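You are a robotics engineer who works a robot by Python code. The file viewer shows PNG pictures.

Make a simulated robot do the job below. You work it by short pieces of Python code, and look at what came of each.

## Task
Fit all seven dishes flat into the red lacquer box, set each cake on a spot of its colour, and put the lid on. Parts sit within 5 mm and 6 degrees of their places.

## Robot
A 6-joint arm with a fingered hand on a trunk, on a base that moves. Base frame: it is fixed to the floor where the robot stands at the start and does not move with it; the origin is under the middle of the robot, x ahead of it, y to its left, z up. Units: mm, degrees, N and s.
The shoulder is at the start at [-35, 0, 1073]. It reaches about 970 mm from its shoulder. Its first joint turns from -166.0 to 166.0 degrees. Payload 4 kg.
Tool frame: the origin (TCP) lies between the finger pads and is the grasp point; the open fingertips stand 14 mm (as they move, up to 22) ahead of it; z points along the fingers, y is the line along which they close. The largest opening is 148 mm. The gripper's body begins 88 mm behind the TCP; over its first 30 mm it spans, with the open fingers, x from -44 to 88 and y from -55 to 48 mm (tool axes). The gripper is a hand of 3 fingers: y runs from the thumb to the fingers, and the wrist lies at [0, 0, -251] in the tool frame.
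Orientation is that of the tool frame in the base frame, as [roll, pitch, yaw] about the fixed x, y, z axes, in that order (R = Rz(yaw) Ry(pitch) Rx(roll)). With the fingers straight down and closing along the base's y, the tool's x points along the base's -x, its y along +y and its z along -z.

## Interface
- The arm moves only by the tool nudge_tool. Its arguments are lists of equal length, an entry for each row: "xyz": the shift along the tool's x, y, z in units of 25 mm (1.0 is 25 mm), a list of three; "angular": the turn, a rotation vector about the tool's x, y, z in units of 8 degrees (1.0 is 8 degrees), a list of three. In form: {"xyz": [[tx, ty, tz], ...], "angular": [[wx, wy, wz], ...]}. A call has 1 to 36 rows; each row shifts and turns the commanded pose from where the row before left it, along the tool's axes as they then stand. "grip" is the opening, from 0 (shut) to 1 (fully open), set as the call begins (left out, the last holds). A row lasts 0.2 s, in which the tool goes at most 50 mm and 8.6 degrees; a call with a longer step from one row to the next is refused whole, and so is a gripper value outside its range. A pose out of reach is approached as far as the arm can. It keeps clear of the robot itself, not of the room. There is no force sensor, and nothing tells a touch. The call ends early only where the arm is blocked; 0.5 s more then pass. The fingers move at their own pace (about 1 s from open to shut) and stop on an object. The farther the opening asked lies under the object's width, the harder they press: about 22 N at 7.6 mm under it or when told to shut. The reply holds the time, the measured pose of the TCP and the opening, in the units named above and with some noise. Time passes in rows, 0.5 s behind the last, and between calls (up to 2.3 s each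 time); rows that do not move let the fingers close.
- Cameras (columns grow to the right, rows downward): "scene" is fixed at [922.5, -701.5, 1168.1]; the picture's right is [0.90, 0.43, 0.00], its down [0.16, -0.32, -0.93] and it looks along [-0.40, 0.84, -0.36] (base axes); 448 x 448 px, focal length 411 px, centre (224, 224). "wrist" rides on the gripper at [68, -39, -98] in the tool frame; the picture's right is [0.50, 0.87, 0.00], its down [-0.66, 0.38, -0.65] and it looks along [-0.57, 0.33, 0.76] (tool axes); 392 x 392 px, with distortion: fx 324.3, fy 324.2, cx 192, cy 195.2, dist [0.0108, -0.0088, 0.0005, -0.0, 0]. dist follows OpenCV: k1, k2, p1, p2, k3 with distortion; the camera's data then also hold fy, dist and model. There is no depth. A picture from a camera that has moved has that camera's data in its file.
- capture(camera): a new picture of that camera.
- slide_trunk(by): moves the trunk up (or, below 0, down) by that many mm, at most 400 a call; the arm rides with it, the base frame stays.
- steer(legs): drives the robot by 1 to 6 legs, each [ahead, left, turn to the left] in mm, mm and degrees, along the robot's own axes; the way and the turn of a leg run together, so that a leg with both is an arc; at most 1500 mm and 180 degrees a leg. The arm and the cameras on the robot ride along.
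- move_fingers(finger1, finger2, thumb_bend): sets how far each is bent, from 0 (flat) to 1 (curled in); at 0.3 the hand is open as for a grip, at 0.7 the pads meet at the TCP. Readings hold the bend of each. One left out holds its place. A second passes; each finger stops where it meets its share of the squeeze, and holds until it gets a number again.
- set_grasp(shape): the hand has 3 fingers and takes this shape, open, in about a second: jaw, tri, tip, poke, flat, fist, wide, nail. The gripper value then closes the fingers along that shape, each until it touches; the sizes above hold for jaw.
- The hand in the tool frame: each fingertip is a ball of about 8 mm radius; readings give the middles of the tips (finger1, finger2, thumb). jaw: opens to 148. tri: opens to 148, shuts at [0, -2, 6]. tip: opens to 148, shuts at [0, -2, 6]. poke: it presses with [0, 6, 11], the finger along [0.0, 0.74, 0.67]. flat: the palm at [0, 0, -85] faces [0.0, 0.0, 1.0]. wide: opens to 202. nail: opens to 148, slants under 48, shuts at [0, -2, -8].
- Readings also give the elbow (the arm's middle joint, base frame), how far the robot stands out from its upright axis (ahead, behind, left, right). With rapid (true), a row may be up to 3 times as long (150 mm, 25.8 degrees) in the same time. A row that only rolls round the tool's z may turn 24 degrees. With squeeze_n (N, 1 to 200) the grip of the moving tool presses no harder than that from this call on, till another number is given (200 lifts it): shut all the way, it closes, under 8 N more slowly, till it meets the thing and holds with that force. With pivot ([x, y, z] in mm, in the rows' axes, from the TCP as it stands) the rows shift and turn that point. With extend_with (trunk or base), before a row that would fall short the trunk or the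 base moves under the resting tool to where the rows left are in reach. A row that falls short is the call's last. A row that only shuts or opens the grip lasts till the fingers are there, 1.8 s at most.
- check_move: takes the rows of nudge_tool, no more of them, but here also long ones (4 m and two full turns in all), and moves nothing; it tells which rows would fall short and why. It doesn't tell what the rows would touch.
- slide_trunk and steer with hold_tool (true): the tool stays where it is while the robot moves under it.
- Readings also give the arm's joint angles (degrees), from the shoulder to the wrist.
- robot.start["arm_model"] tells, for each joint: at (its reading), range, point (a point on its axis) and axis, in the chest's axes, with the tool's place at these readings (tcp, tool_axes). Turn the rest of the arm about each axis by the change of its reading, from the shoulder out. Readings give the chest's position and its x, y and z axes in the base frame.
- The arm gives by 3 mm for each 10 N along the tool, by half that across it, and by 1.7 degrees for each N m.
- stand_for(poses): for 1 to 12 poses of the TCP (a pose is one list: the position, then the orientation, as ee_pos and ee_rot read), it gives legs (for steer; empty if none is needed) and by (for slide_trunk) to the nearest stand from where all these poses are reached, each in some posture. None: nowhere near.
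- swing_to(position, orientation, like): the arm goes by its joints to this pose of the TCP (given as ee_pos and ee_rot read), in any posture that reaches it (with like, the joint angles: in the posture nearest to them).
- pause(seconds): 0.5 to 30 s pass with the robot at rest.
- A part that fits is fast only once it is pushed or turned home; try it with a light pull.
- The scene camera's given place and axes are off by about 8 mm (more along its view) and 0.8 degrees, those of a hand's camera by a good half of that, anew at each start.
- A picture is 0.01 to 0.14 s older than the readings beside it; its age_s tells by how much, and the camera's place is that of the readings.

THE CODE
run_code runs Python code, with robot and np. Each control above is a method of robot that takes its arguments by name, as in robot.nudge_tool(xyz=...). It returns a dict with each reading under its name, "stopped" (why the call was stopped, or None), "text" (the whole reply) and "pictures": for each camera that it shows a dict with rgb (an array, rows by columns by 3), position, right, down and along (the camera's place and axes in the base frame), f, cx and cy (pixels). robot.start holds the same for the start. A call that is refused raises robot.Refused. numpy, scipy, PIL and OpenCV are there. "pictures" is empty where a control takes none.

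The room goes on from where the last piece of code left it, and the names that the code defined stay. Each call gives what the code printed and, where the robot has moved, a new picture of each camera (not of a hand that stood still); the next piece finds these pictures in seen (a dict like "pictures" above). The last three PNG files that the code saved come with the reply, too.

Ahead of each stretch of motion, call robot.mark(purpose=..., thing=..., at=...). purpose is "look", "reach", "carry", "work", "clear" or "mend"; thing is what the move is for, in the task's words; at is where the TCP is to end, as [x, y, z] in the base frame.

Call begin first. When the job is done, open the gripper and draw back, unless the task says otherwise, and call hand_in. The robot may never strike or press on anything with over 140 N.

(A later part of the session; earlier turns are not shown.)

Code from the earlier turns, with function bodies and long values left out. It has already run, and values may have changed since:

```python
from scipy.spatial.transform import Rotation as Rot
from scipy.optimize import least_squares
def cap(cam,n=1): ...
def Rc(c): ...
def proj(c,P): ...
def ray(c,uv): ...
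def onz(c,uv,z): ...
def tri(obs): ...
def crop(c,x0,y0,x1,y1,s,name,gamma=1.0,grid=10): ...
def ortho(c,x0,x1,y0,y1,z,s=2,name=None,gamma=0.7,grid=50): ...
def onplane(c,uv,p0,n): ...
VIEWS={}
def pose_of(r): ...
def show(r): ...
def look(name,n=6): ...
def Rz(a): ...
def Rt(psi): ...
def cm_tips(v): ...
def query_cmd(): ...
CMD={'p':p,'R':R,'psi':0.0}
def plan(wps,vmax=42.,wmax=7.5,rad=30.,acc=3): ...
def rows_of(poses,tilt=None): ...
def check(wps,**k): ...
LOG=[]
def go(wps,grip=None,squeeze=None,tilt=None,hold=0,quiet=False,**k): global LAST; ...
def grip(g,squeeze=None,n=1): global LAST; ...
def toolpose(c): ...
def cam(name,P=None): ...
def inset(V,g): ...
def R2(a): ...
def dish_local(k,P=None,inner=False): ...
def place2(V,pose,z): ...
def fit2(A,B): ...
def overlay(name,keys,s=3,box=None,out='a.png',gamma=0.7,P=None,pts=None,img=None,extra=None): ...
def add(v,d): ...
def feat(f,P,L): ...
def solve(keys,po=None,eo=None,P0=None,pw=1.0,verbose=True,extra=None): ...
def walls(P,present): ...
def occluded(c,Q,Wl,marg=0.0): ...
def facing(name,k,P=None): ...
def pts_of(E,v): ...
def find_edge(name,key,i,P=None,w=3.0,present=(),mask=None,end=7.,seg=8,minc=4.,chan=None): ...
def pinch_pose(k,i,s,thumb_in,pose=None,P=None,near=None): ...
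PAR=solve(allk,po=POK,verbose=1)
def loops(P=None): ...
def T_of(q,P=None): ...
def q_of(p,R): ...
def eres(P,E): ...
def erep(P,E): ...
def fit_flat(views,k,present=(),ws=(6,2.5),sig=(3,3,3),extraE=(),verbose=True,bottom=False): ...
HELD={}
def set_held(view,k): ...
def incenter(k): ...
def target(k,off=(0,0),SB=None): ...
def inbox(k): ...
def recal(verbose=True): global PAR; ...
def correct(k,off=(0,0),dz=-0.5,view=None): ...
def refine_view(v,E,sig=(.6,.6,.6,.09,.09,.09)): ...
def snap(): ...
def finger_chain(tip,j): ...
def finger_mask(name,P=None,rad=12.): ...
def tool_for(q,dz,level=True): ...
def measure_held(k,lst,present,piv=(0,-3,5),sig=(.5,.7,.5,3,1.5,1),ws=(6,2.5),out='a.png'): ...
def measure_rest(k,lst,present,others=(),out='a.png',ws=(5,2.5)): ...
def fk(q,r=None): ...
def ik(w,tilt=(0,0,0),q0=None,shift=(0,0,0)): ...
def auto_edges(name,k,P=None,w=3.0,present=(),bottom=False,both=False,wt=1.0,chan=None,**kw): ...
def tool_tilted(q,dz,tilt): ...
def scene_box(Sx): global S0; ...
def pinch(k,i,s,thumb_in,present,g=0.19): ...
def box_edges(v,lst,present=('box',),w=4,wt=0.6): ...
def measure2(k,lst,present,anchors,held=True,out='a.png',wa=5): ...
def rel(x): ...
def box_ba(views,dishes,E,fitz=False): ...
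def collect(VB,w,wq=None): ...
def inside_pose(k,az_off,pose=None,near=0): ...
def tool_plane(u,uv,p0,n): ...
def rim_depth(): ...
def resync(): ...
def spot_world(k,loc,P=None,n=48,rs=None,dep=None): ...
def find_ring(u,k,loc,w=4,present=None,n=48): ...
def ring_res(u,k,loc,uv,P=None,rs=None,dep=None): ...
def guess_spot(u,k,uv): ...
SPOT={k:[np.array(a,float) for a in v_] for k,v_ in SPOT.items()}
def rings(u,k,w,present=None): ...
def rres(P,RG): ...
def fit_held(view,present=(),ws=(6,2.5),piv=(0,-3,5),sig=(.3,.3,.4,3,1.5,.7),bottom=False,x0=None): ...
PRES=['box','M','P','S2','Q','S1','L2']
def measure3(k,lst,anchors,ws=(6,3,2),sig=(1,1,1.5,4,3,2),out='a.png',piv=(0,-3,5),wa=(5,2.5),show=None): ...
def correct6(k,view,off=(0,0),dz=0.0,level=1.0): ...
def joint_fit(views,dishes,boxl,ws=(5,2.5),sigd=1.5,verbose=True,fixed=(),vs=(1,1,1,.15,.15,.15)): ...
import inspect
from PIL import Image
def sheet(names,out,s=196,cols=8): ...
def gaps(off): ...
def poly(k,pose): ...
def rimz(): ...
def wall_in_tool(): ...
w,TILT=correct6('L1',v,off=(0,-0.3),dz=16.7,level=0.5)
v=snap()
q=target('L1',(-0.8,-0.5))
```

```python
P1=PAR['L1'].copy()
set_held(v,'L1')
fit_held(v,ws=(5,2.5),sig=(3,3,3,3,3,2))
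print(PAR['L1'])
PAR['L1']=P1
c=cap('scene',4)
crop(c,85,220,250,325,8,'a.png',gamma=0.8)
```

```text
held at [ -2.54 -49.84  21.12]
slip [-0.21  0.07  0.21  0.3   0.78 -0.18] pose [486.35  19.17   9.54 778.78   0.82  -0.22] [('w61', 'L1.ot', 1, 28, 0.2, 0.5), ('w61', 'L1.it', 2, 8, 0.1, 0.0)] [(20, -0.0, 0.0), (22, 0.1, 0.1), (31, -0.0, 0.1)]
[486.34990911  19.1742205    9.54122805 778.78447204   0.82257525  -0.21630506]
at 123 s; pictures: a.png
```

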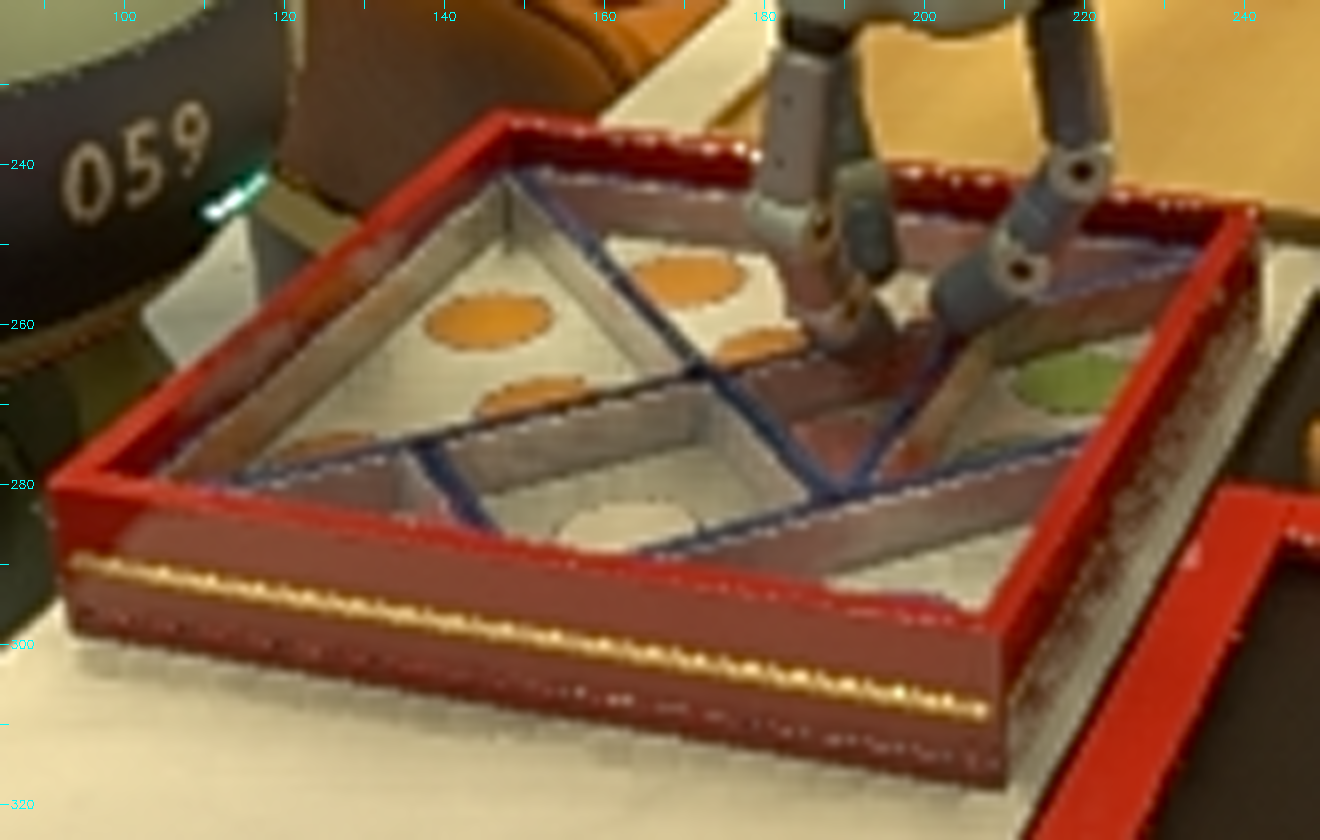

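```python
from scipy.spatial import cKDTree
print(SPOT)
DISH=['M','P','S1','Q','S2','L1','L2']
def spots():
    out={}
    for k in DISH:
        for i,loc in enumerate(SPOT[k]):
            out[k+str('abc'[i])]=(k,loc,np.array(spot_world(k,loc)[1]))
    return out
SP=spots()
for n,s in SP.items(): print(n,np.round(s[2],1))
def seg_pts(a,b,z0,z1,st=1.0):
    n=int(np.linalg.norm(b-a)/st)+2
    xy=a+(b-a)*np.linspace(0,1,n)[:,None]
    return np.concatenate([np.c_[xy,np.full(n,z)] for z in np.arange(z1,z0,-1.5)])
def obstacles():
    P=[]
    for k in DISH:
        for inner in (False,True):
            V=place2(dish_local(k,inner=inner),PAR[k][:3],0)[:,:2]
            for i in range(len(V)): P.append(seg_pts(V[i],V[(i+1)%len(V)],765 if inner else 778,778.8))
    for h in (110.53,114.4,118.24):
        V=np.array([[-h,-h],[h,-h],[h,h],[-h,h]])@R2(PAR['box'][2]).T+PAR['box'][:2]
        for i in range(4): P.append(seg_pts(V[i],V[(i+1)%4],778 if h<111 else 789.5,790.2))
    return np.concatenate(P)
OB=obstacles(); TREE=cKDTree(OB)
def finger_pts(xy,z,psi,r):
    P=[];R=[]
    for az,sl in ((270,30),(150,46),(30,46)):
        a=np.radians(az+psi); u=np.array([np.cos(a),np.sin(a),0]); s=np.radians(sl)
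        for t in np.arange(0,46,3.0):
            P.append(np.r_[xy,z-5.8]+u*(r+t*np.sin(s))+np.array([0,0,t*np.cos(s)])); R.append(8.2+min(t,20)/20*3.3)
    return np.array(P),np.array(R)
def clearance(xy,z,psi,r,cakes=()):
    P,R=finger_pts(xy,z,psi,r)
    d=(TREE.query(P)[0]-R).min()
    for c in cakes:
        dr=np.maximum(np.linalg.norm(P[:,:2]-c[:2],axis=1)-14.8,0); dz=np.maximum(P[:,2]-c[2],0)
        d=min(d,(np.hypot(dr,dz)-R).min())
    return d
def lowest(xy,psi,r=24.8,m=0.8,cakes=(),zmin=778.5):
    z=800.0
    while z>zmin and clearance(xy,z-0.5,psi,r,cakes)>=m: z-=0.5
    return z
PS=np.arange(-240,120,5)
LOW={}
for n,s in SP.items():
    others=[np.r_[t[2][:2],775.5] for m_,t in SP.items() if m_!=n]
    LOW[n]=np.array([lowest(s[2][:2],p,cakes=others) for p in PS])
    L=LOW[n]; mins=[(int(PS[i]),L[i]) for i in range(len(PS)) if L[i]<=L[i-1] and L[i]<L[(i+1)%len(PS)] and L[i]<L.min()+3]
    print(n,'min',L.min(),'max',L.max(),mins)
```

```text
{'M': [array([ 4.4, -4.4])], 'P': [array([  0., -25.]), array([ 0., 25.])], 'S2': [array([0.  , 4.45])], 'S1': [array([-4.45,  0.  ])], 'Q': [array([0., 0.])], 'L2': [array([26.4,  0. ]), array([-11.6, -44. ]), array([-11.6,  44. ])], 'L1': [array([  0. , -26.4]), array([-44. ,  11.6]), array([44. , 11.6])]}
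Ma [ 588.6 -115.1  761. ]
Pa [580.3 -33.4 761. ]
Pb [572.   15.9 761. ]
S1a [531.1 -46.  761. ]
Qa [ 507.9 -105.8  761. ]
S2a [ 458.3 -146.7  761. ]
L1a [490.8  -6.8 761. ]
L1b [441.1  23.5 761. ]
L1c [527.9  37.9 761. ]
L2a [452.2 -59.5 761. ]
L2b [ 421.6 -109.   761. ]
L2c [407.8 -22.  761. ]
Ma min 790.0 max 800.0 [(55, np.float64(790.0))]
Pa min 794.0 max 800.0 [(-200, np.float64(794.0)), (-80, np.float64(794.0)), (45, np.float64(794.0))]
Pb min 793.5 max 800.0 [(-205, np.float64(793.5)), (-80, np.float64(794.0)), (45, np.float64(794.0))]
S1a min 793.5 max 794.0 [(-210, np.float64(793.5)), (-90, np.float64(793.5)), (30, np.float64(793.5))]
Qa min 786.5 max 788.5 [(-210, np.float64(786.5)), (-195, np.float64(788.0)), (-165, np.float64(788.0)), (-120, np.float64(786.5)), (-105, np.float64(788.0)), (-75, np.float64(788.0)), (-30, np.float64(786.5)), (-15, np.float64(788.0)), (15, np.float64(788.0)), (60, np.float64(786.5)), (75, np.float64(788.0)), (105, np.float64(788.0))]
S2a min 797.5 max 800.0 [(-170, np.float64(798.0)), (-50, np.float64(797.5)), (70, np.float64(798.0))]
L1a min 783.0 max 792.5 [(10, np.float64(783.0))]
L1b min 791.0 max 800.0 [(-225, np.float64(791.0)), (-115, np.float64(791.0)), (10, np.float64(792.5))]
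L1c min 790.0 max 800.0 [(-225, np.float64(791.5)), (-115, np.float64(790.0)), (10, np.float64(792.5))]
L2a min 783.5 max 792.5 [(100, np.float64(783.5))]
L2b min 795.0 max 800.0 [(-140, np.float64(795.0)), (-25, np.float64(795.0)), (100, np.float64(795.5))]
L2c min 794.0 max 800.0 [(-140, np.float64(794.0)), (-25, np.float64(794.0)), (100, np.float64(795.0))]
at 123 s; pictures: none, as the robot has not moved
```

```python
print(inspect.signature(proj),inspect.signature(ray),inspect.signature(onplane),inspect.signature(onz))
c=cam('w54'); print(c.keys())
crop(VIEWS['w54'],220,100,392,260,8,'a.png',gamma=0.55)
crop(VIEWS['w54'],0,100,190,260,7,'b.png',gamma=0.55)
print(VIEWS['w54']['tips'])
```

```text
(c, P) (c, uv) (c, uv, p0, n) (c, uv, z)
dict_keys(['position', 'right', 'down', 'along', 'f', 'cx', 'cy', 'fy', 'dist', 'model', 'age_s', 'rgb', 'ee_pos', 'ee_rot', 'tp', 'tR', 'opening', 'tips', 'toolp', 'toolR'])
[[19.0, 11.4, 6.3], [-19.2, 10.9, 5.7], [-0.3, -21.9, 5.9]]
at 123 s; pictures: a.png, b.png
```

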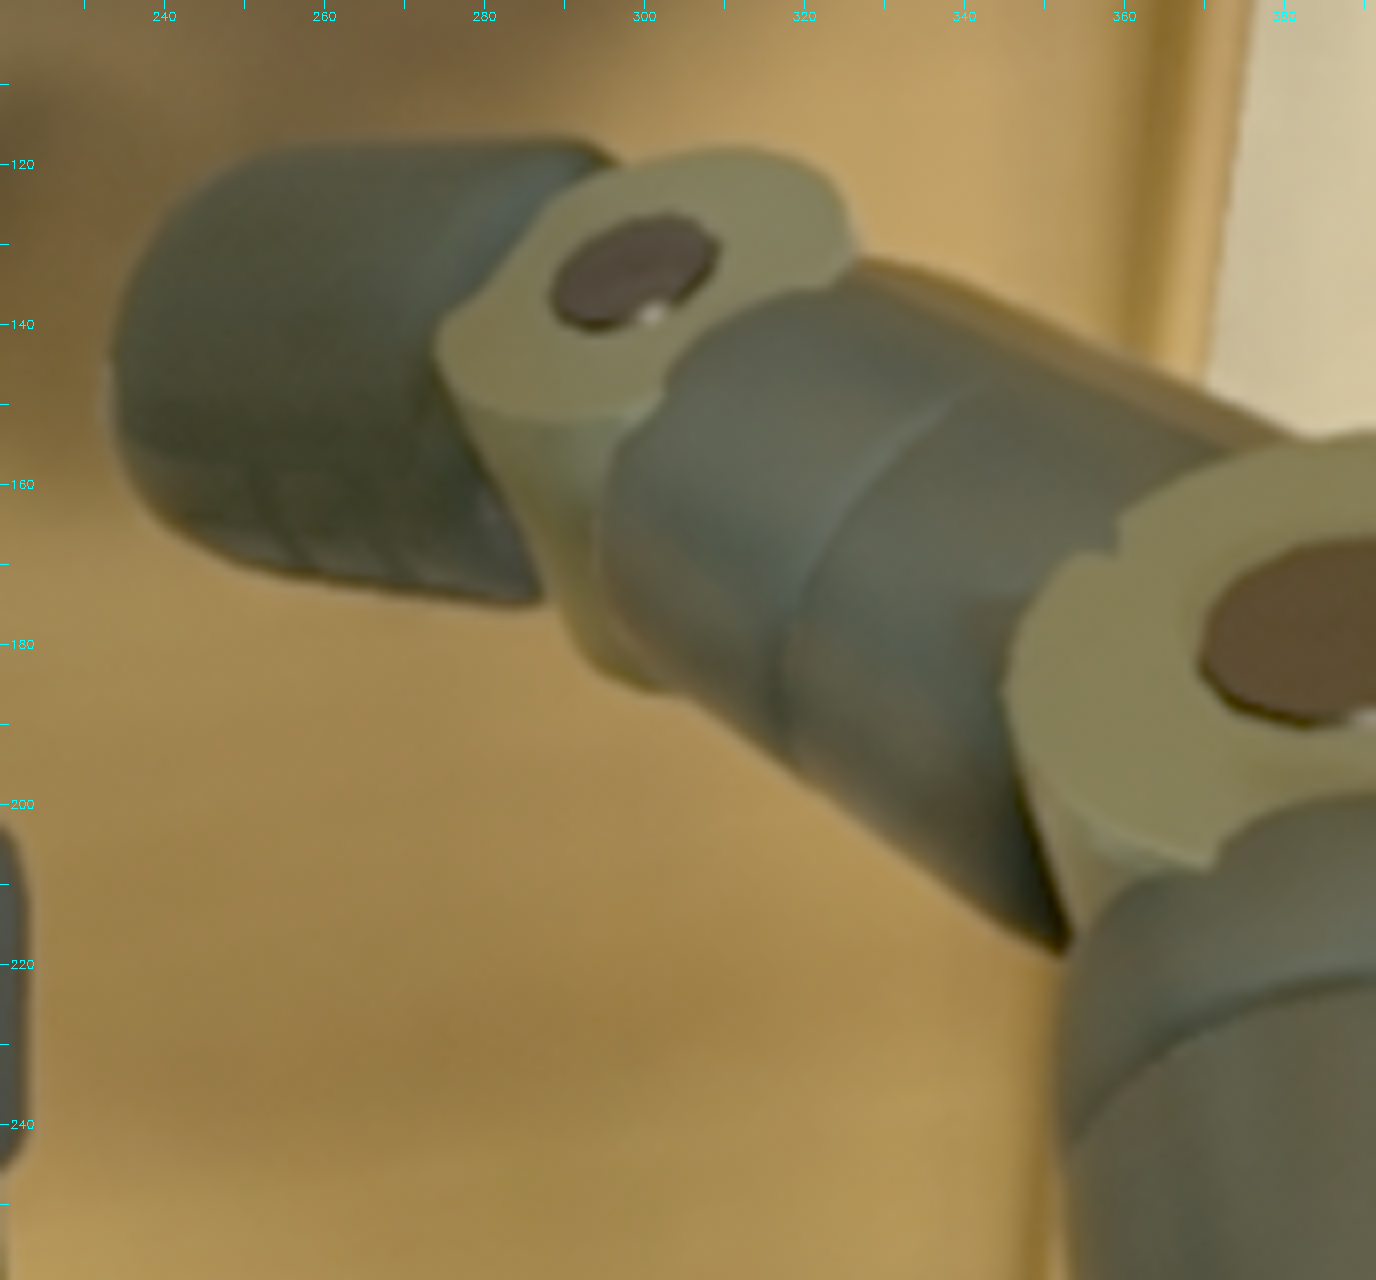

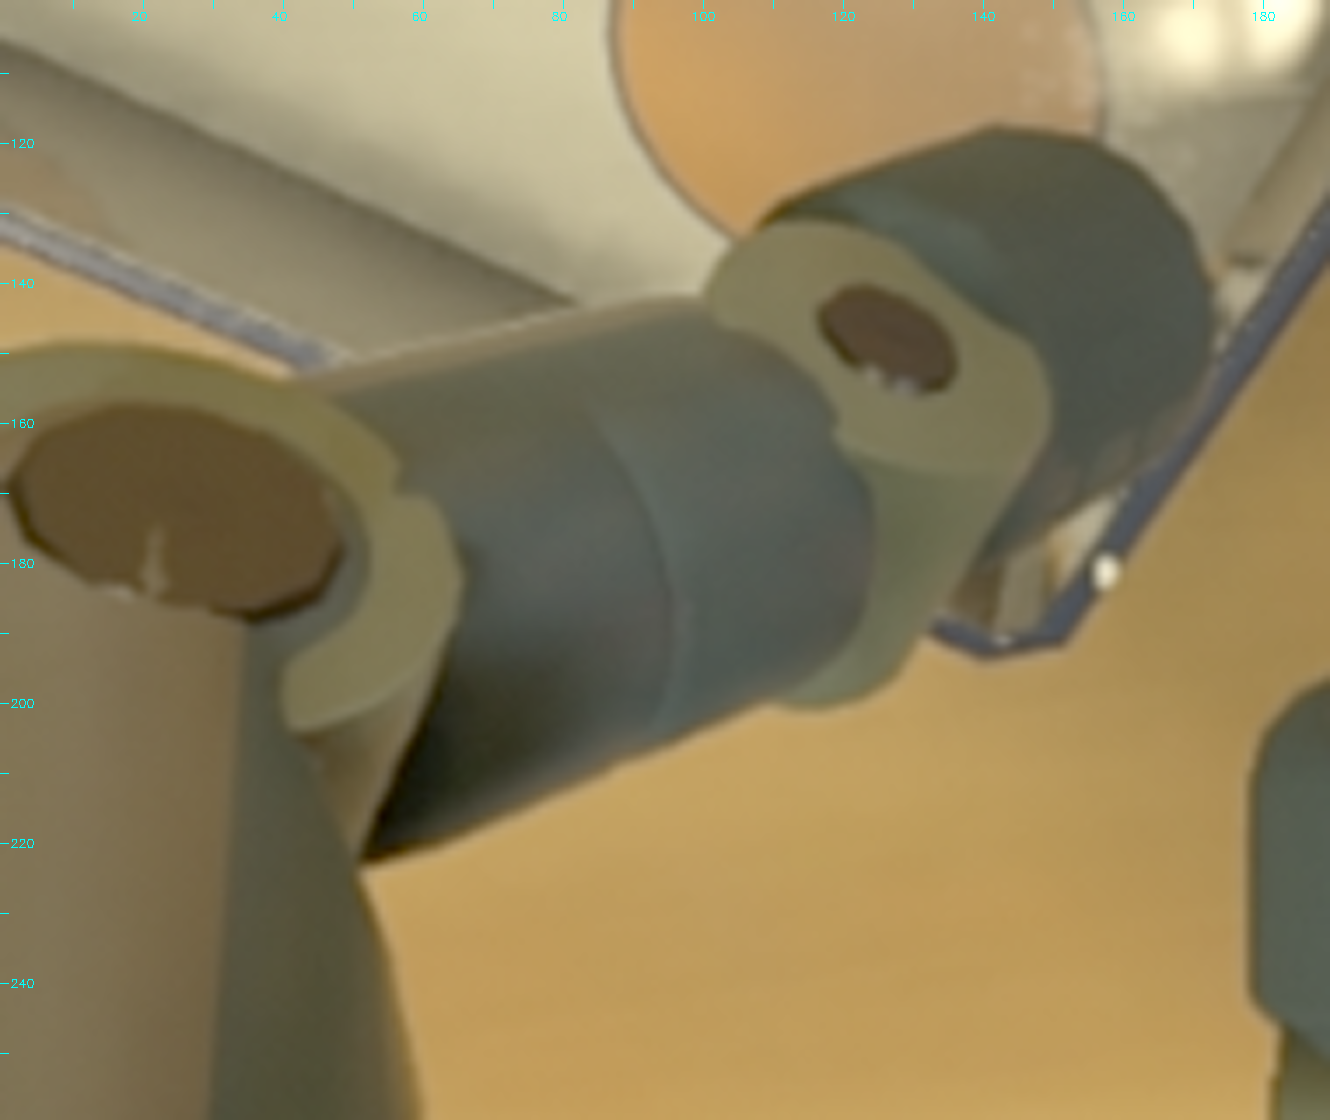

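```python
c=cam('w54')
def t2w(p): return c['toolp']+c['toolR']@np.array(p,float)
def w2t(p): return c['toolR'].T@(np.array(p)-c['toolp'])
JN={}
for nm,u,n,uvs in [('f1',np.array([0.866,0.5,0]),np.array([0.5,-0.866,0]),[(298.5,133.2),(385,178)]),('th',np.array([0,-1.,0]),np.array([1.,0,0]),[(126,147.5),(25,172)])]:
    J=[]
    for uv,off in zip(uvs,(9.6,10.8)):
        P=w2t(np.ravel(onplane(c,np.array(uv,float),t2w(n*off),c['toolR']@n)))
        J.append((P@u,P[2]))
    JN[nm]=np.array([(22,5.9)]+J)
    d=np.diff(JN[nm],axis=0)
    print(nm,np.round(JN[nm],1).tolist(),'len',np.round(np.linalg.norm(d,axis=1),1),'slant',np.round(np.degrees(np.arctan2(d[:,0],-d[:,1])),1))
import cv2
s=4
img=np.clip(255*(np.asarray(VIEWS['w54']['rgb'],float)/255)**0.55,0,255).astype(np.uint8)
img=cv2.resize(img,None,fx=s,fy=s,interpolation=cv2.INTER_CUBIC)
m=np.zeros(img.shape[:2],np.uint8)
rng=np.random.default_rng(0); S=rng.normal(size=(400,3)); S/=np.linalg.norm(S,axis=1)[:,None]
for nm,u in [('f1',np.array([0.866,0.5,0])),('f1',np.array([-0.866,0.5,0])),('th',np.array([0,-1.,0]))]:
    J=JN[nm]
    for i,Rr in ((0,8.0),(1,9.0)):
        pts=np.concatenate([u*J[j,0]+np.array([0,0,J[j,1]])+S*Rr for j in (i,i+1)])
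        uv=proj(c,pts@c['toolR'].T+c['toolp'])
        h=cv2.convexHull(((uv+0.5)*s).astype(np.int32))
        cv2.polylines(img,[h],True,(255,0,0) if i==0 else (0,255,255),1)
Image.fromarray(img[90*s:340*s]).save('a.png')
```

```text
f1 [[22.0, 5.9], [38.2, -10.3], [50.3, -41.4]] len [23.  33.3] slant [45.  21.2]
th [[22.0, 5.9], [33.1, -15.3], [52.5, -41.9]] len [24.  32.9] slant [27.7 35.9]
at 123 s; pictures: a.png
```

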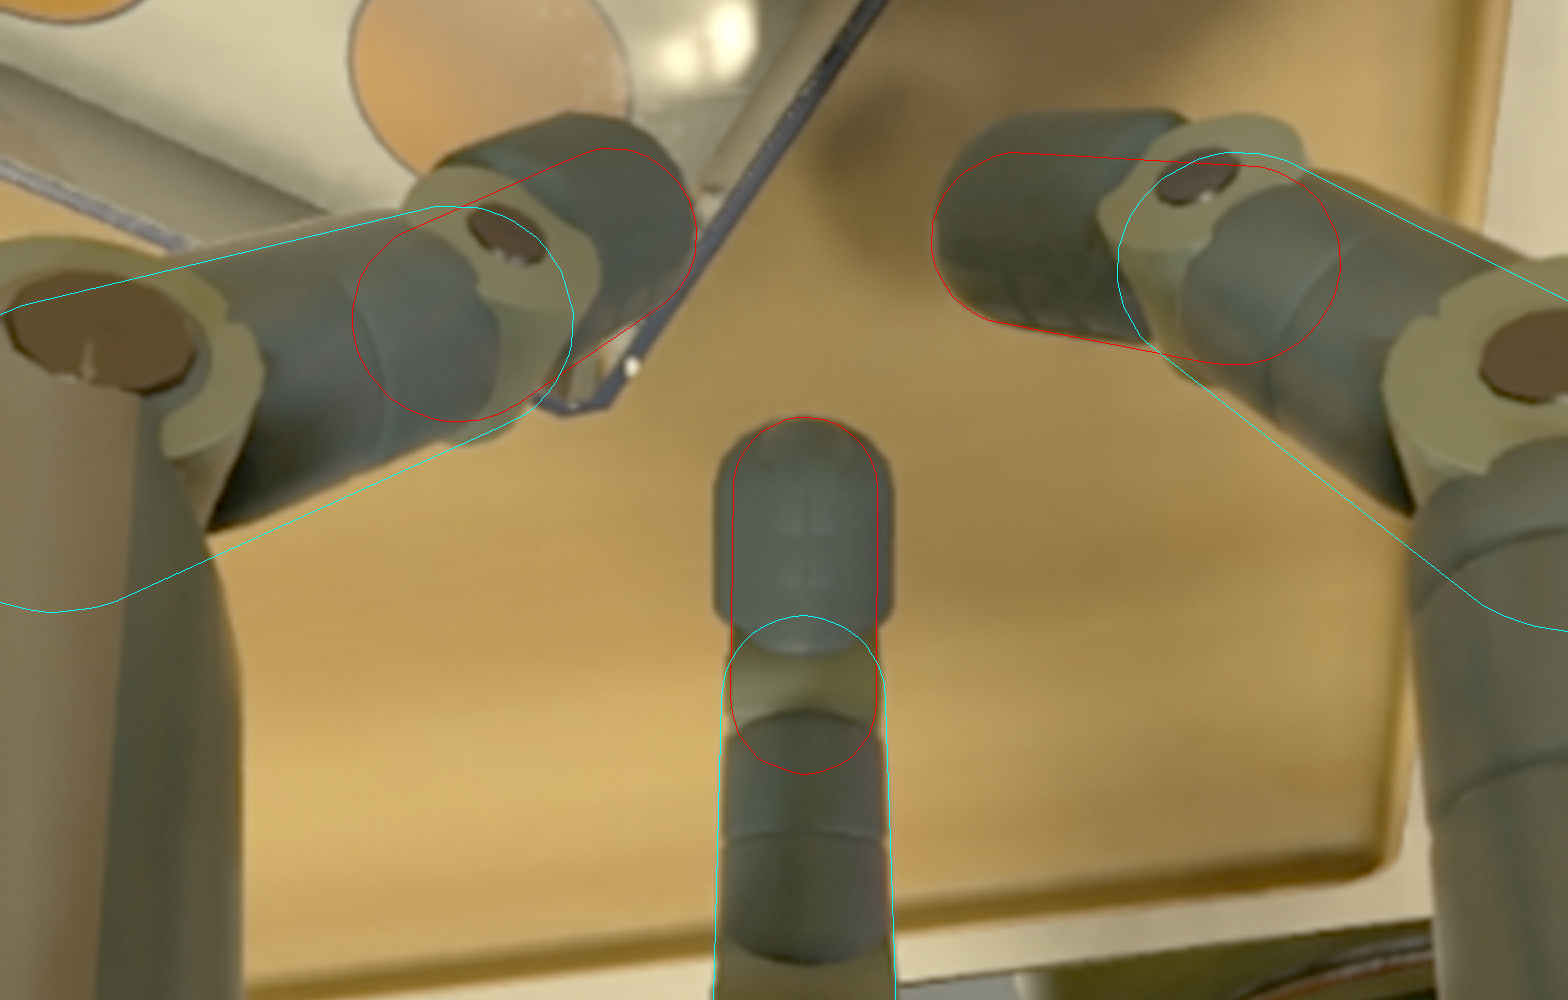

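```python
def finger_pts(xy,z,psi,r,tilt=None):
    P=[];R=[]
    for az,s1,s2 in ((270,27.7,35.9),(150,45,21.2),(30,45,21.2)):
        a=np.radians(az+psi); u=np.array([np.cos(a),np.sin(a),0]); ez=np.array([0,0,1.])
        s=np.radians(s1-(r-22)*0.5); ax=u*np.sin(s)+ez*np.cos(s); bk=u*np.cos(s)-ez*np.sin(s)
        tip=u*r-ez*5.9
        for t in (2,4.5,7,9.5,12,14): P.append(tip+ax*t+bk*1.8); R.append(10)
        J=tip+ax*23.5; s=np.radians(s2-(r-22)*0.5); ax2=u*np.sin(s)+ez*np.cos(s)
        P.append(tip+ax*19); R.append(9.5)
        for t in np.arange(0,33,4.): P.append(J+ax2*t); R.append(9.5)
    P=np.array(P)
    if tilt is not None: P=P@Rot.from_rotvec(np.radians(tilt)).as_matrix().T
    return P+np.r_[xy,z],np.array(R)
for n,s in SP.items():
    others=[np.r_[t[2][:2],775.5] for m_,t in SP.items() if m_!=n]
    LOW[n]=np.array([lowest(s[2][:2],p,r=24.5,m=0.5,cakes=others) for p in PS])
    L=LOW[n]; mins=[(int(PS[i]),float(L[i])) for i in range(len(PS)) if L[i]<=L[i-1] and L[i]<L[(i+1)%len(PS)] and L[i]<L.min()+3]
    print(n,'min',L.min(),'max',L.max(),mins)
```

```text
Ma min 790.0 max 800.0 [(55, 790.0)]
Pa min 795.0 max 800.0 [(-200, 795.0), (-80, 795.0), (45, 795.0)]
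Pb min 794.5 max 800.0 [(-200, 795.0), (-80, 794.5), (45, 795.0)]
S1a min 794.5 max 795.0 [(-75, 794.5)]
Qa min 790.0 max 791.5 [(-225, 790.0), (-205, 790.0), (-170, 790.5), (-135, 790.0), (-115, 790.0), (-80, 790.5), (-45, 790.0), (-25, 790.0), (10, 790.5), (45, 790.0), (65, 790.0), (100, 790.5)]
S2a min 800.0 max 800.0 []
L1a min 786.5 max 795.0 [(-230, 788.5), (-110, 788.5), (10, 786.5)]
L1b min 792.5 max 800.0 [(-225, 793.0), (-110, 793.0), (10, 792.5)]
L1c min 792.5 max 800.0 [(-230, 793.5), (-115, 792.5), (10, 792.5)]
L2a min 787.0 max 795.0 [(-140, 789.0), (-20, 789.0), (100, 787.0)]
L2b min 796.0 max 800.0 [(-140, 796.0), (-20, 797.5), (100, 797.5)]
L2c min 795.0 max 800.0 [(-140, 795.0), (-20, 796.0), (100, 796.0)]
at 123 s; pictures: none, as the robot has not moved
```

```python
c=cap('scene',6)
crop(c,225,240,410,345,8,'a.png',gamma=0.55)
crop(VIEWS['w2'],120,150,330,340,6,'b.png',gamma=0.55)
crop(VIEWS['w1'],120,120,330,310,6,'c.png',gamma=0.55)
```

```text
at 123 s; pictures: a.png, b.png, c.png
```

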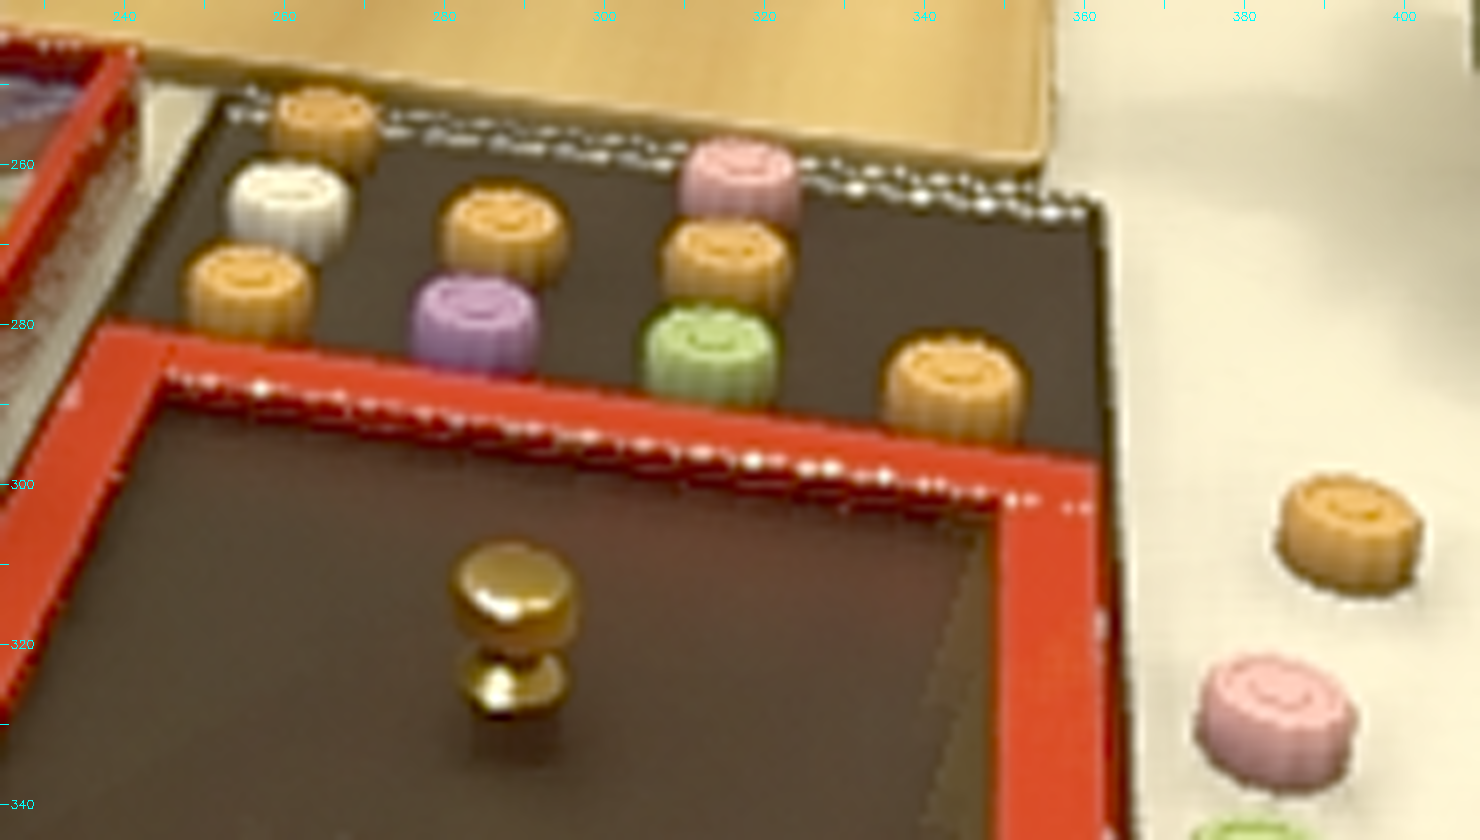

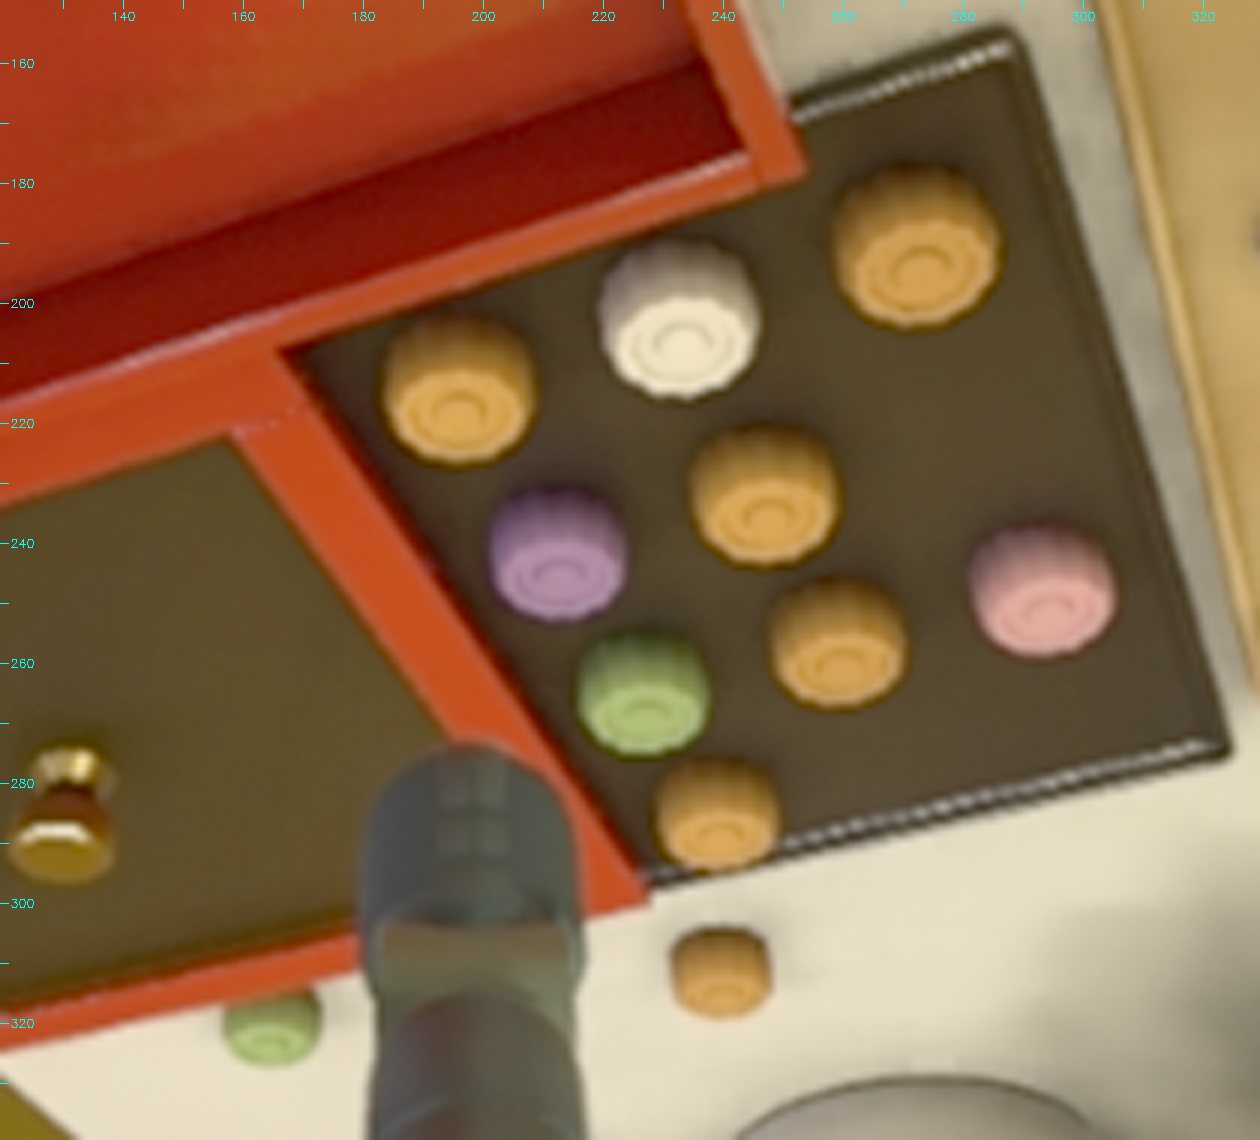

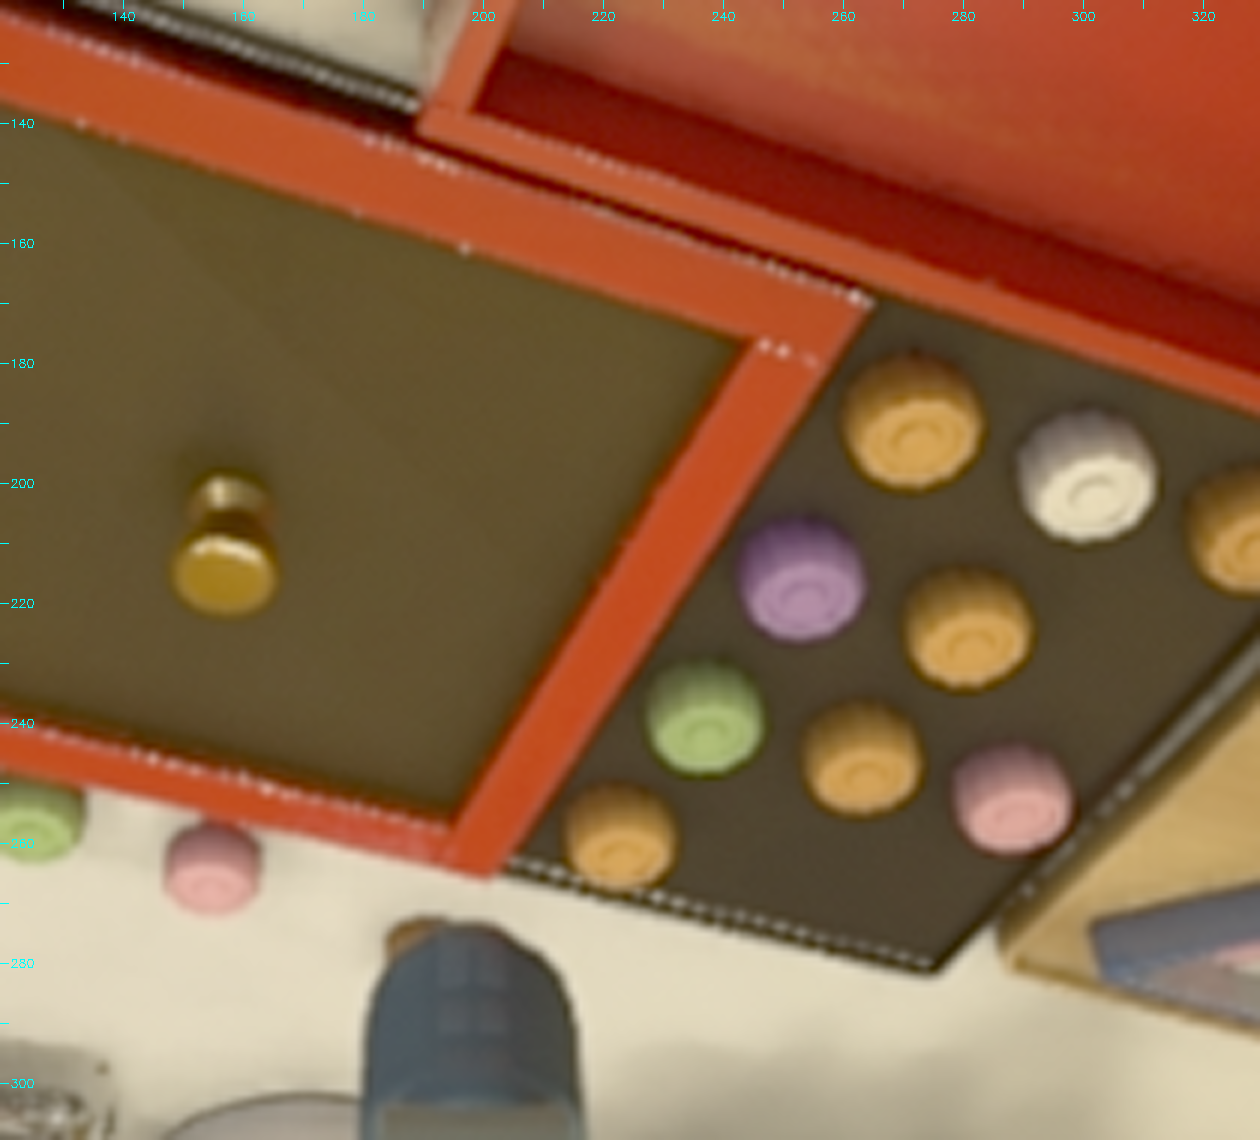

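```python
c2=cam('w2')
for uv in [(289,153.5),(325,275),(228,298)]: print(np.round(onz(c2,np.array(uv,float),757),1))
def sq(cx,yaw,h): return np.array([[-h,-h],[h,-h],[h,h],[-h,h]])@R2(yaw).T+cx
P=[OB]
for h in (118.9,116,113,110,107):
    V=sq(PAR['lid'][:2],PAR['lid'][2],h)
    for i in range(4): P.append(seg_pts(V[i],V[(i+1)%4],757 if h>118 else 764.5,765.4))
V=sq(PAR['box'][:2],PAR['box'][2],118.24)
for i in range(4): P.append(seg_pts(V[i],V[(i+1)%4],755,790))
TREE=cKDTree(np.concatenate(P))
CAKES=['o1','wh','o3','pu','o5','g1','o7','p1','o9','gF','pF','oF']
LEFT=set(CAKES)
def pick_clear(k,psi,left,r=28,d=1.5):
    return clearance(PAR[k][:2],PAR[k][2]+5.9-d,psi,r,[PAR[j] for j in left if j!=k])
def ranges(ok):
    out=[];s=None
    for p,o in zip(PS,ok):
        if o and s is None: s=p
        if not o and s is not None: out.append((int(s),int(p-5))); s=None
    if s is not None: out.append((int(s),int(PS[-1])))
    return out
left=set(CAKES)
for k in ['o9','p1','gF','pF','oF','o3','wh','o1','o5','pu','o7','g1']:
    cl=np.array([pick_clear(k,p,left) for p in PS])
    print(k,'best',round(cl.max(),1),'>=2.5:',ranges(cl>=2.5),'>=4',ranges(cl>=4))
    left.discard(k)
```

```text
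[[598.3 128.5 757. ]]
[[845.3 169.1 757. ]]
[[874.2   8.4 757. ]]
o9 best 4.1 >=2.5: [(-170, -170), (-50, -50), (65, 70)] >=4 [(-50, -50)]
p1 best 18.2 >=2.5: [(-200, -145), (-80, -25), (40, 95)] >=4 [(-195, -145), (-75, -25), (45, 95)]
gF best 0.7 >=2.5: [] >=4 []
pF best 6.1 >=2.5: [(-145, -130), (-30, -15), (95, 105)] >=4 [(-140, -135), (-25, -20), (100, 100)]
oF best 32.6 >=2.5: [(-240, 115)] >=4 [(-240, 115)]
o3 best 10.1 >=2.5: [(-165, -145), (-75, -75), (-55, -25), (75, 95)] >=4 [(-160, -145), (-50, -25), (80, 95)]
wh best 5.0 >=2.5: [(-165, -165), (-55, -45), (75, 85)] >=4 [(-50, -45), (80, 80)]
o1 best 3.9 >=2.5: [(-50, -50)] >=4 []
o5 best 14.1 >=2.5: [(-200, -160), (-80, -40), (40, 85)] >=4 [(-195, -165), (-75, -45), (45, 80)]
pu best 4.1 >=2.5: [(-170, -170), (-50, -50), (65, 70)] >=4 [(-50, -50)]
o7 best 18.5 >=2.5: [(-200, -145), (-80, -20), (40, 95)] >=4 [(-195, -145), (-75, -25), (45, 95)]
g1 best 3.7 >=2.5: [(-170, -170), (-50, -50), (70, 70)] >=4 []
at 123 s; pictures: none, as the robot has not moved
```

```python
E=np.array([np.array(l[2])-l[0] for l in LOG[-8:]]); print(np.round(E,1),E.mean(0))
CMD['p']=CMD['p']+np.array([1.3,0.6,0.3])
k='o9'; p=PAR[k]
robot.mark(purpose='reach',thing='orange cake',at=[float(p[0]),float(p[1]),774.5])
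go([(CMD['p'][0],CMD['p'][1],822,CMD['psi']),(p[0],p[1],822,-50),(p[0],p[1],791,-50)],grip=0.265,rad=22)
v=snap()
crop(VIEWS[v],90,40,330,260,6,'a.png',gamma=0.7)
```

```text
[[ 2.9  0.3  0.1]
 [ 2.4  0.6 -1.1]
 [ 2.1  0.6  1.2]
 [ 0.9  0.8  0.6]
 [ 1.2  0.1  0.1]
 [ 3.1  1.2 -0.4]
 [ 1.2  0.3  0.1]
 [ 1.5  1.3  0.7]] [1.90324553 0.62849794 0.16818663]
t 125.8 rows 13 stopped None pos [828.5  32.5 791.7] err [-1.7 -1.6  0.7] rot err [ 0.23  0.19 -0.2 ] open 39.9 q [-0.9, 54.3, 0.0, 59.7, 0.1, 56.5, -39.2]
view w62
at 126 s; pictures: scene, wrist, a.png
```

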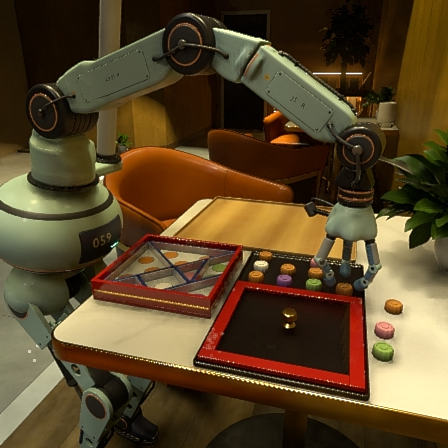

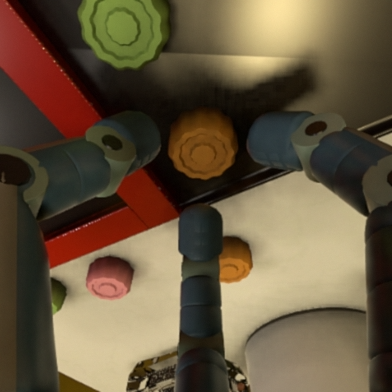

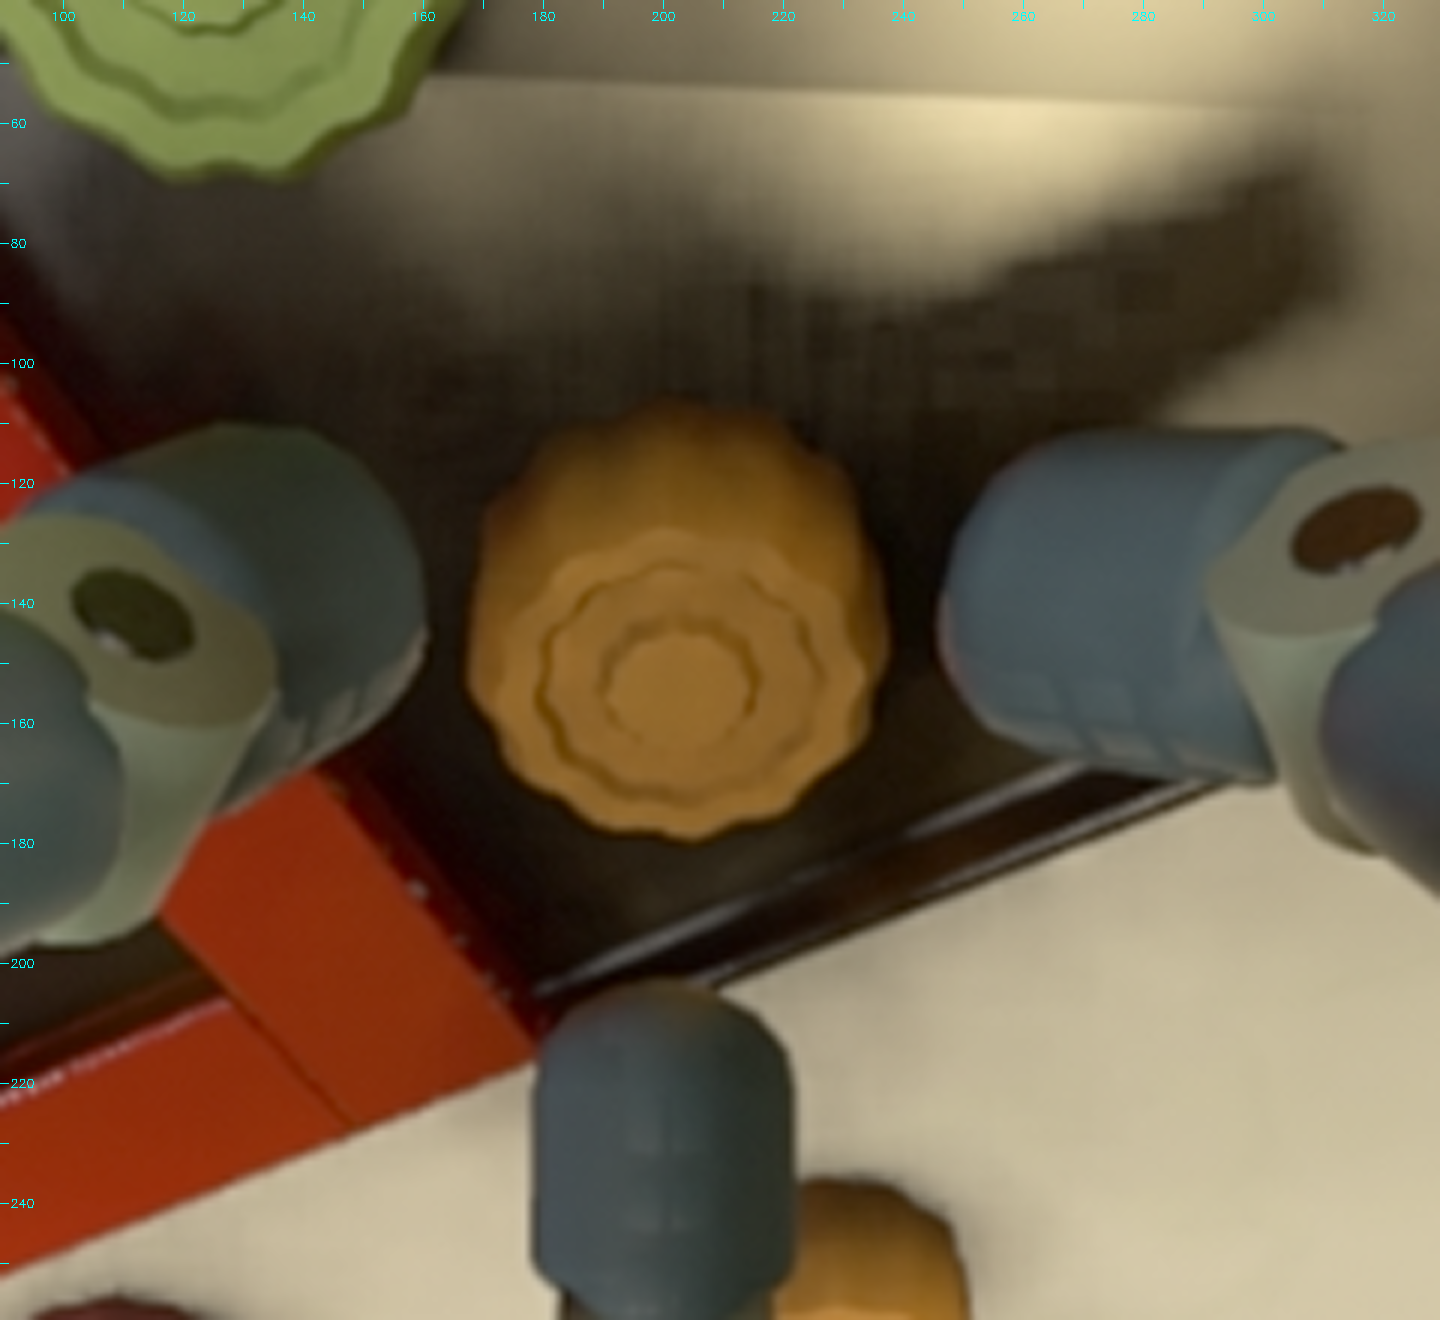

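```python
from scipy.ndimage import map_coordinates, gaussian_filter
def ortho(view,ctr,z,half=20,res=0.1):
    c=cam(view); n=int(2*half/res)
    g=(np.arange(n)+0.5)*res-half
    X,Y=np.meshgrid(g,g)   # picture up = +x, left = +y
    Pw=np.c_[(ctr[0]-Y).ravel(),(ctr[1]-X).ravel(),np.full(n*n,z)]
    uv=proj(c,Pw); im=np.asarray(VIEWS[view]['rgb'],float)
    return np.stack([map_coordinates(im[...,i],[uv[:,1],uv[:,0]],order=3,mode='nearest').reshape(n,n) for i in range(3)],-1)
ims=[ortho(v,PAR[k],PAR[k][2]) for k in ['o9','g1','pF']]
im=np.clip(255*(np.clip(np.concatenate(ims,1),0,255)/255)**0.6,0,255).astype(np.uint8).copy()
for i in range(3):
    for r_ in (5,10,14.5): cv2.circle(im,(200+400*i,200),int(r_*10),(0,255,255),1)
Image.fromarray(im).save('a.png')
print(cam(v)['toolp'])
```

```text
[828.39714853  33.82924824 792.29993487]
at 126 s; pictures: a.png
```

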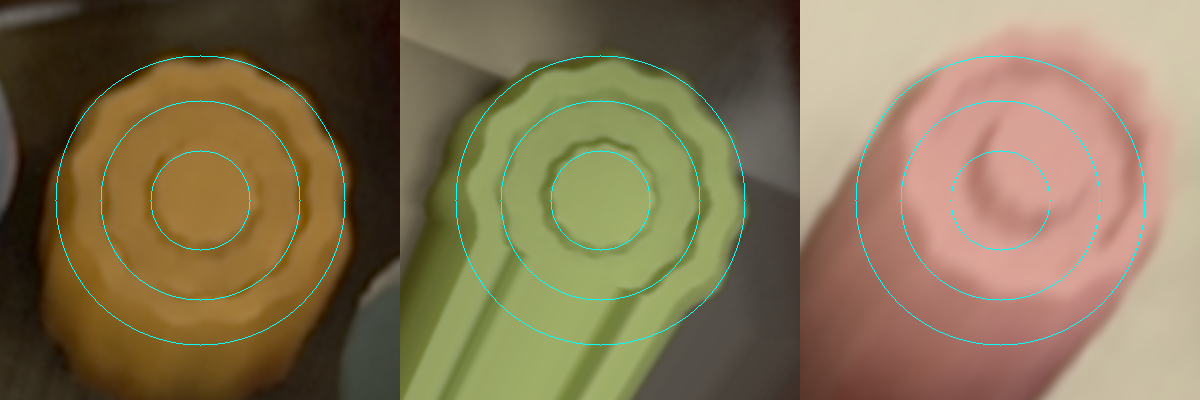

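```python
def tool_fingers(view):
    # capsule points of the three fingers in the world, for masking
    c=cam(view); tips=np.array(VIEWS[view]['tips']); r=np.linalg.norm(tips[:,:2],axis=1).mean()
    P,R=finger_pts(np.zeros(2),0,0,r)
    P=P*np.array([-1,1,-1])
    return P@c['toolR'].T+c['toolp'],R
def hidden(view,Pw,m=1.0):
    c=cam(view); F,R=tool_fingers(view); o=np.array(c['position'])
    D=Pw-o; L=np.linalg.norm(D,axis=1); D=D/L[:,None]
    t=np.clip(D@(F-o).T,0,L[:,None]-1.0)
    d=np.linalg.norm(o+D[:,None,:]*t[...,None]-F[None],axis=2)-R
    return d.min(1)<m
RTOP=13.35
def fit_cake(view,p0,z=None,it=4,show=None,n=None):
    c=cam(view); im=np.asarray(VIEWS[view]['rgb'],float); g=gaussian_filter(im.sum(2),0.5)
    ctr=np.array(p0[:2],float); z=p0[2] if z is None else z
    th=np.radians(np.arange(0,360,3.)); U=np.c_[np.cos(th),np.sin(th)]
    for i in range(it):
        w=(3.0,2.0,1.5,1.3)[min(i,3)]
        rr=np.arange(RTOP-w,RTOP+w+0.01,0.1)
        Pw=np.concatenate([ctr+U[:,None,:]*rr[None,:,None],np.full((len(th),len(rr),1),z)],2).reshape(-1,3)
        uv=proj(c,Pw); I=map_coordinates(g,[uv[:,1],uv[:,0]],order=3,mode='nearest').reshape(len(th),-1)
        G=np.gradient(I,axis=1); j=np.argmin(G,1); st=-G[np.arange(len(th)),j]
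        e=ctr+U*rr[j][:,None]; E3=np.c_[e,np.full(len(e),z)]; ue=proj(c,E3)
        ok=(j>0)&(j<len(rr)-1)&~hidden(view,E3)&(ue.min(1)>2)&(ue.max(1)<389)&(st>0.12*np.median(st))
        def f(x):
            d=e[ok]-x[:2]; a=np.arctan2(d[:,1],d[:,0])
            return np.r_[np.linalg.norm(d,axis=1)-x[2]-x[3]*np.cos(12*a)-x[4]*np.sin(12*a),(x[2]-RTOP)*1.0]
        s=least_squares(f,np.r_[ctr,RTOP,0,0],loss='cauchy',f_scale=0.25); ctr=s.x[:2]
    res=f(s.x)[:-1]
    print('cake',np.round(ctr,2),'z',round(z,1),'R',round(s.x[2],2),'lobe',round(np.hypot(*s.x[3:]),2),'n',ok.sum(),'good',(abs(res)<0.3).sum())
    if show:
        o=np.clip(255*(np.clip(ortho(view,ctr,z,half=24,res=0.08),0,255)/255)**0.6,0,255).astype(np.uint8).copy()
        for r_ in (5.4,10.3,RTOP): cv2.circle(o,(300,300),int(r_/0.08),(0,255,255),1)
        for q in e[ok]: cv2.circle(o,(int(300-(q[1]-ctr[1])/0.08),int(300-(q[0]-ctr[0])/0.08)),1,(255,0,0),-1)
        Image.fromarray(o).save(show)
    return np.r_[ctr,z],s.x[2]
pc,Rr=fit_cake(v,PAR['o9'],show='a.png')
print(fit_cake(v,PAR['g1'])); 
print('offset',pc-cam(v)['toolp'],CMD['p'])
```

```text
cake [830.98  33.49] z 770.2 R 13.27 lobe 0.39 n 117 good 101
cake [772.57  23.69] z 770.1 R 13.69 lobe 0.43 n 82 good 63
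(array([772.56888589,  23.69053336, 770.14849276]), np.float64(13.686623474166712))
offset [  2.58659719  -0.33951753 -22.09421514] [830.18318057  34.0845388  791.        ]
at 126 s; pictures: a.png
```

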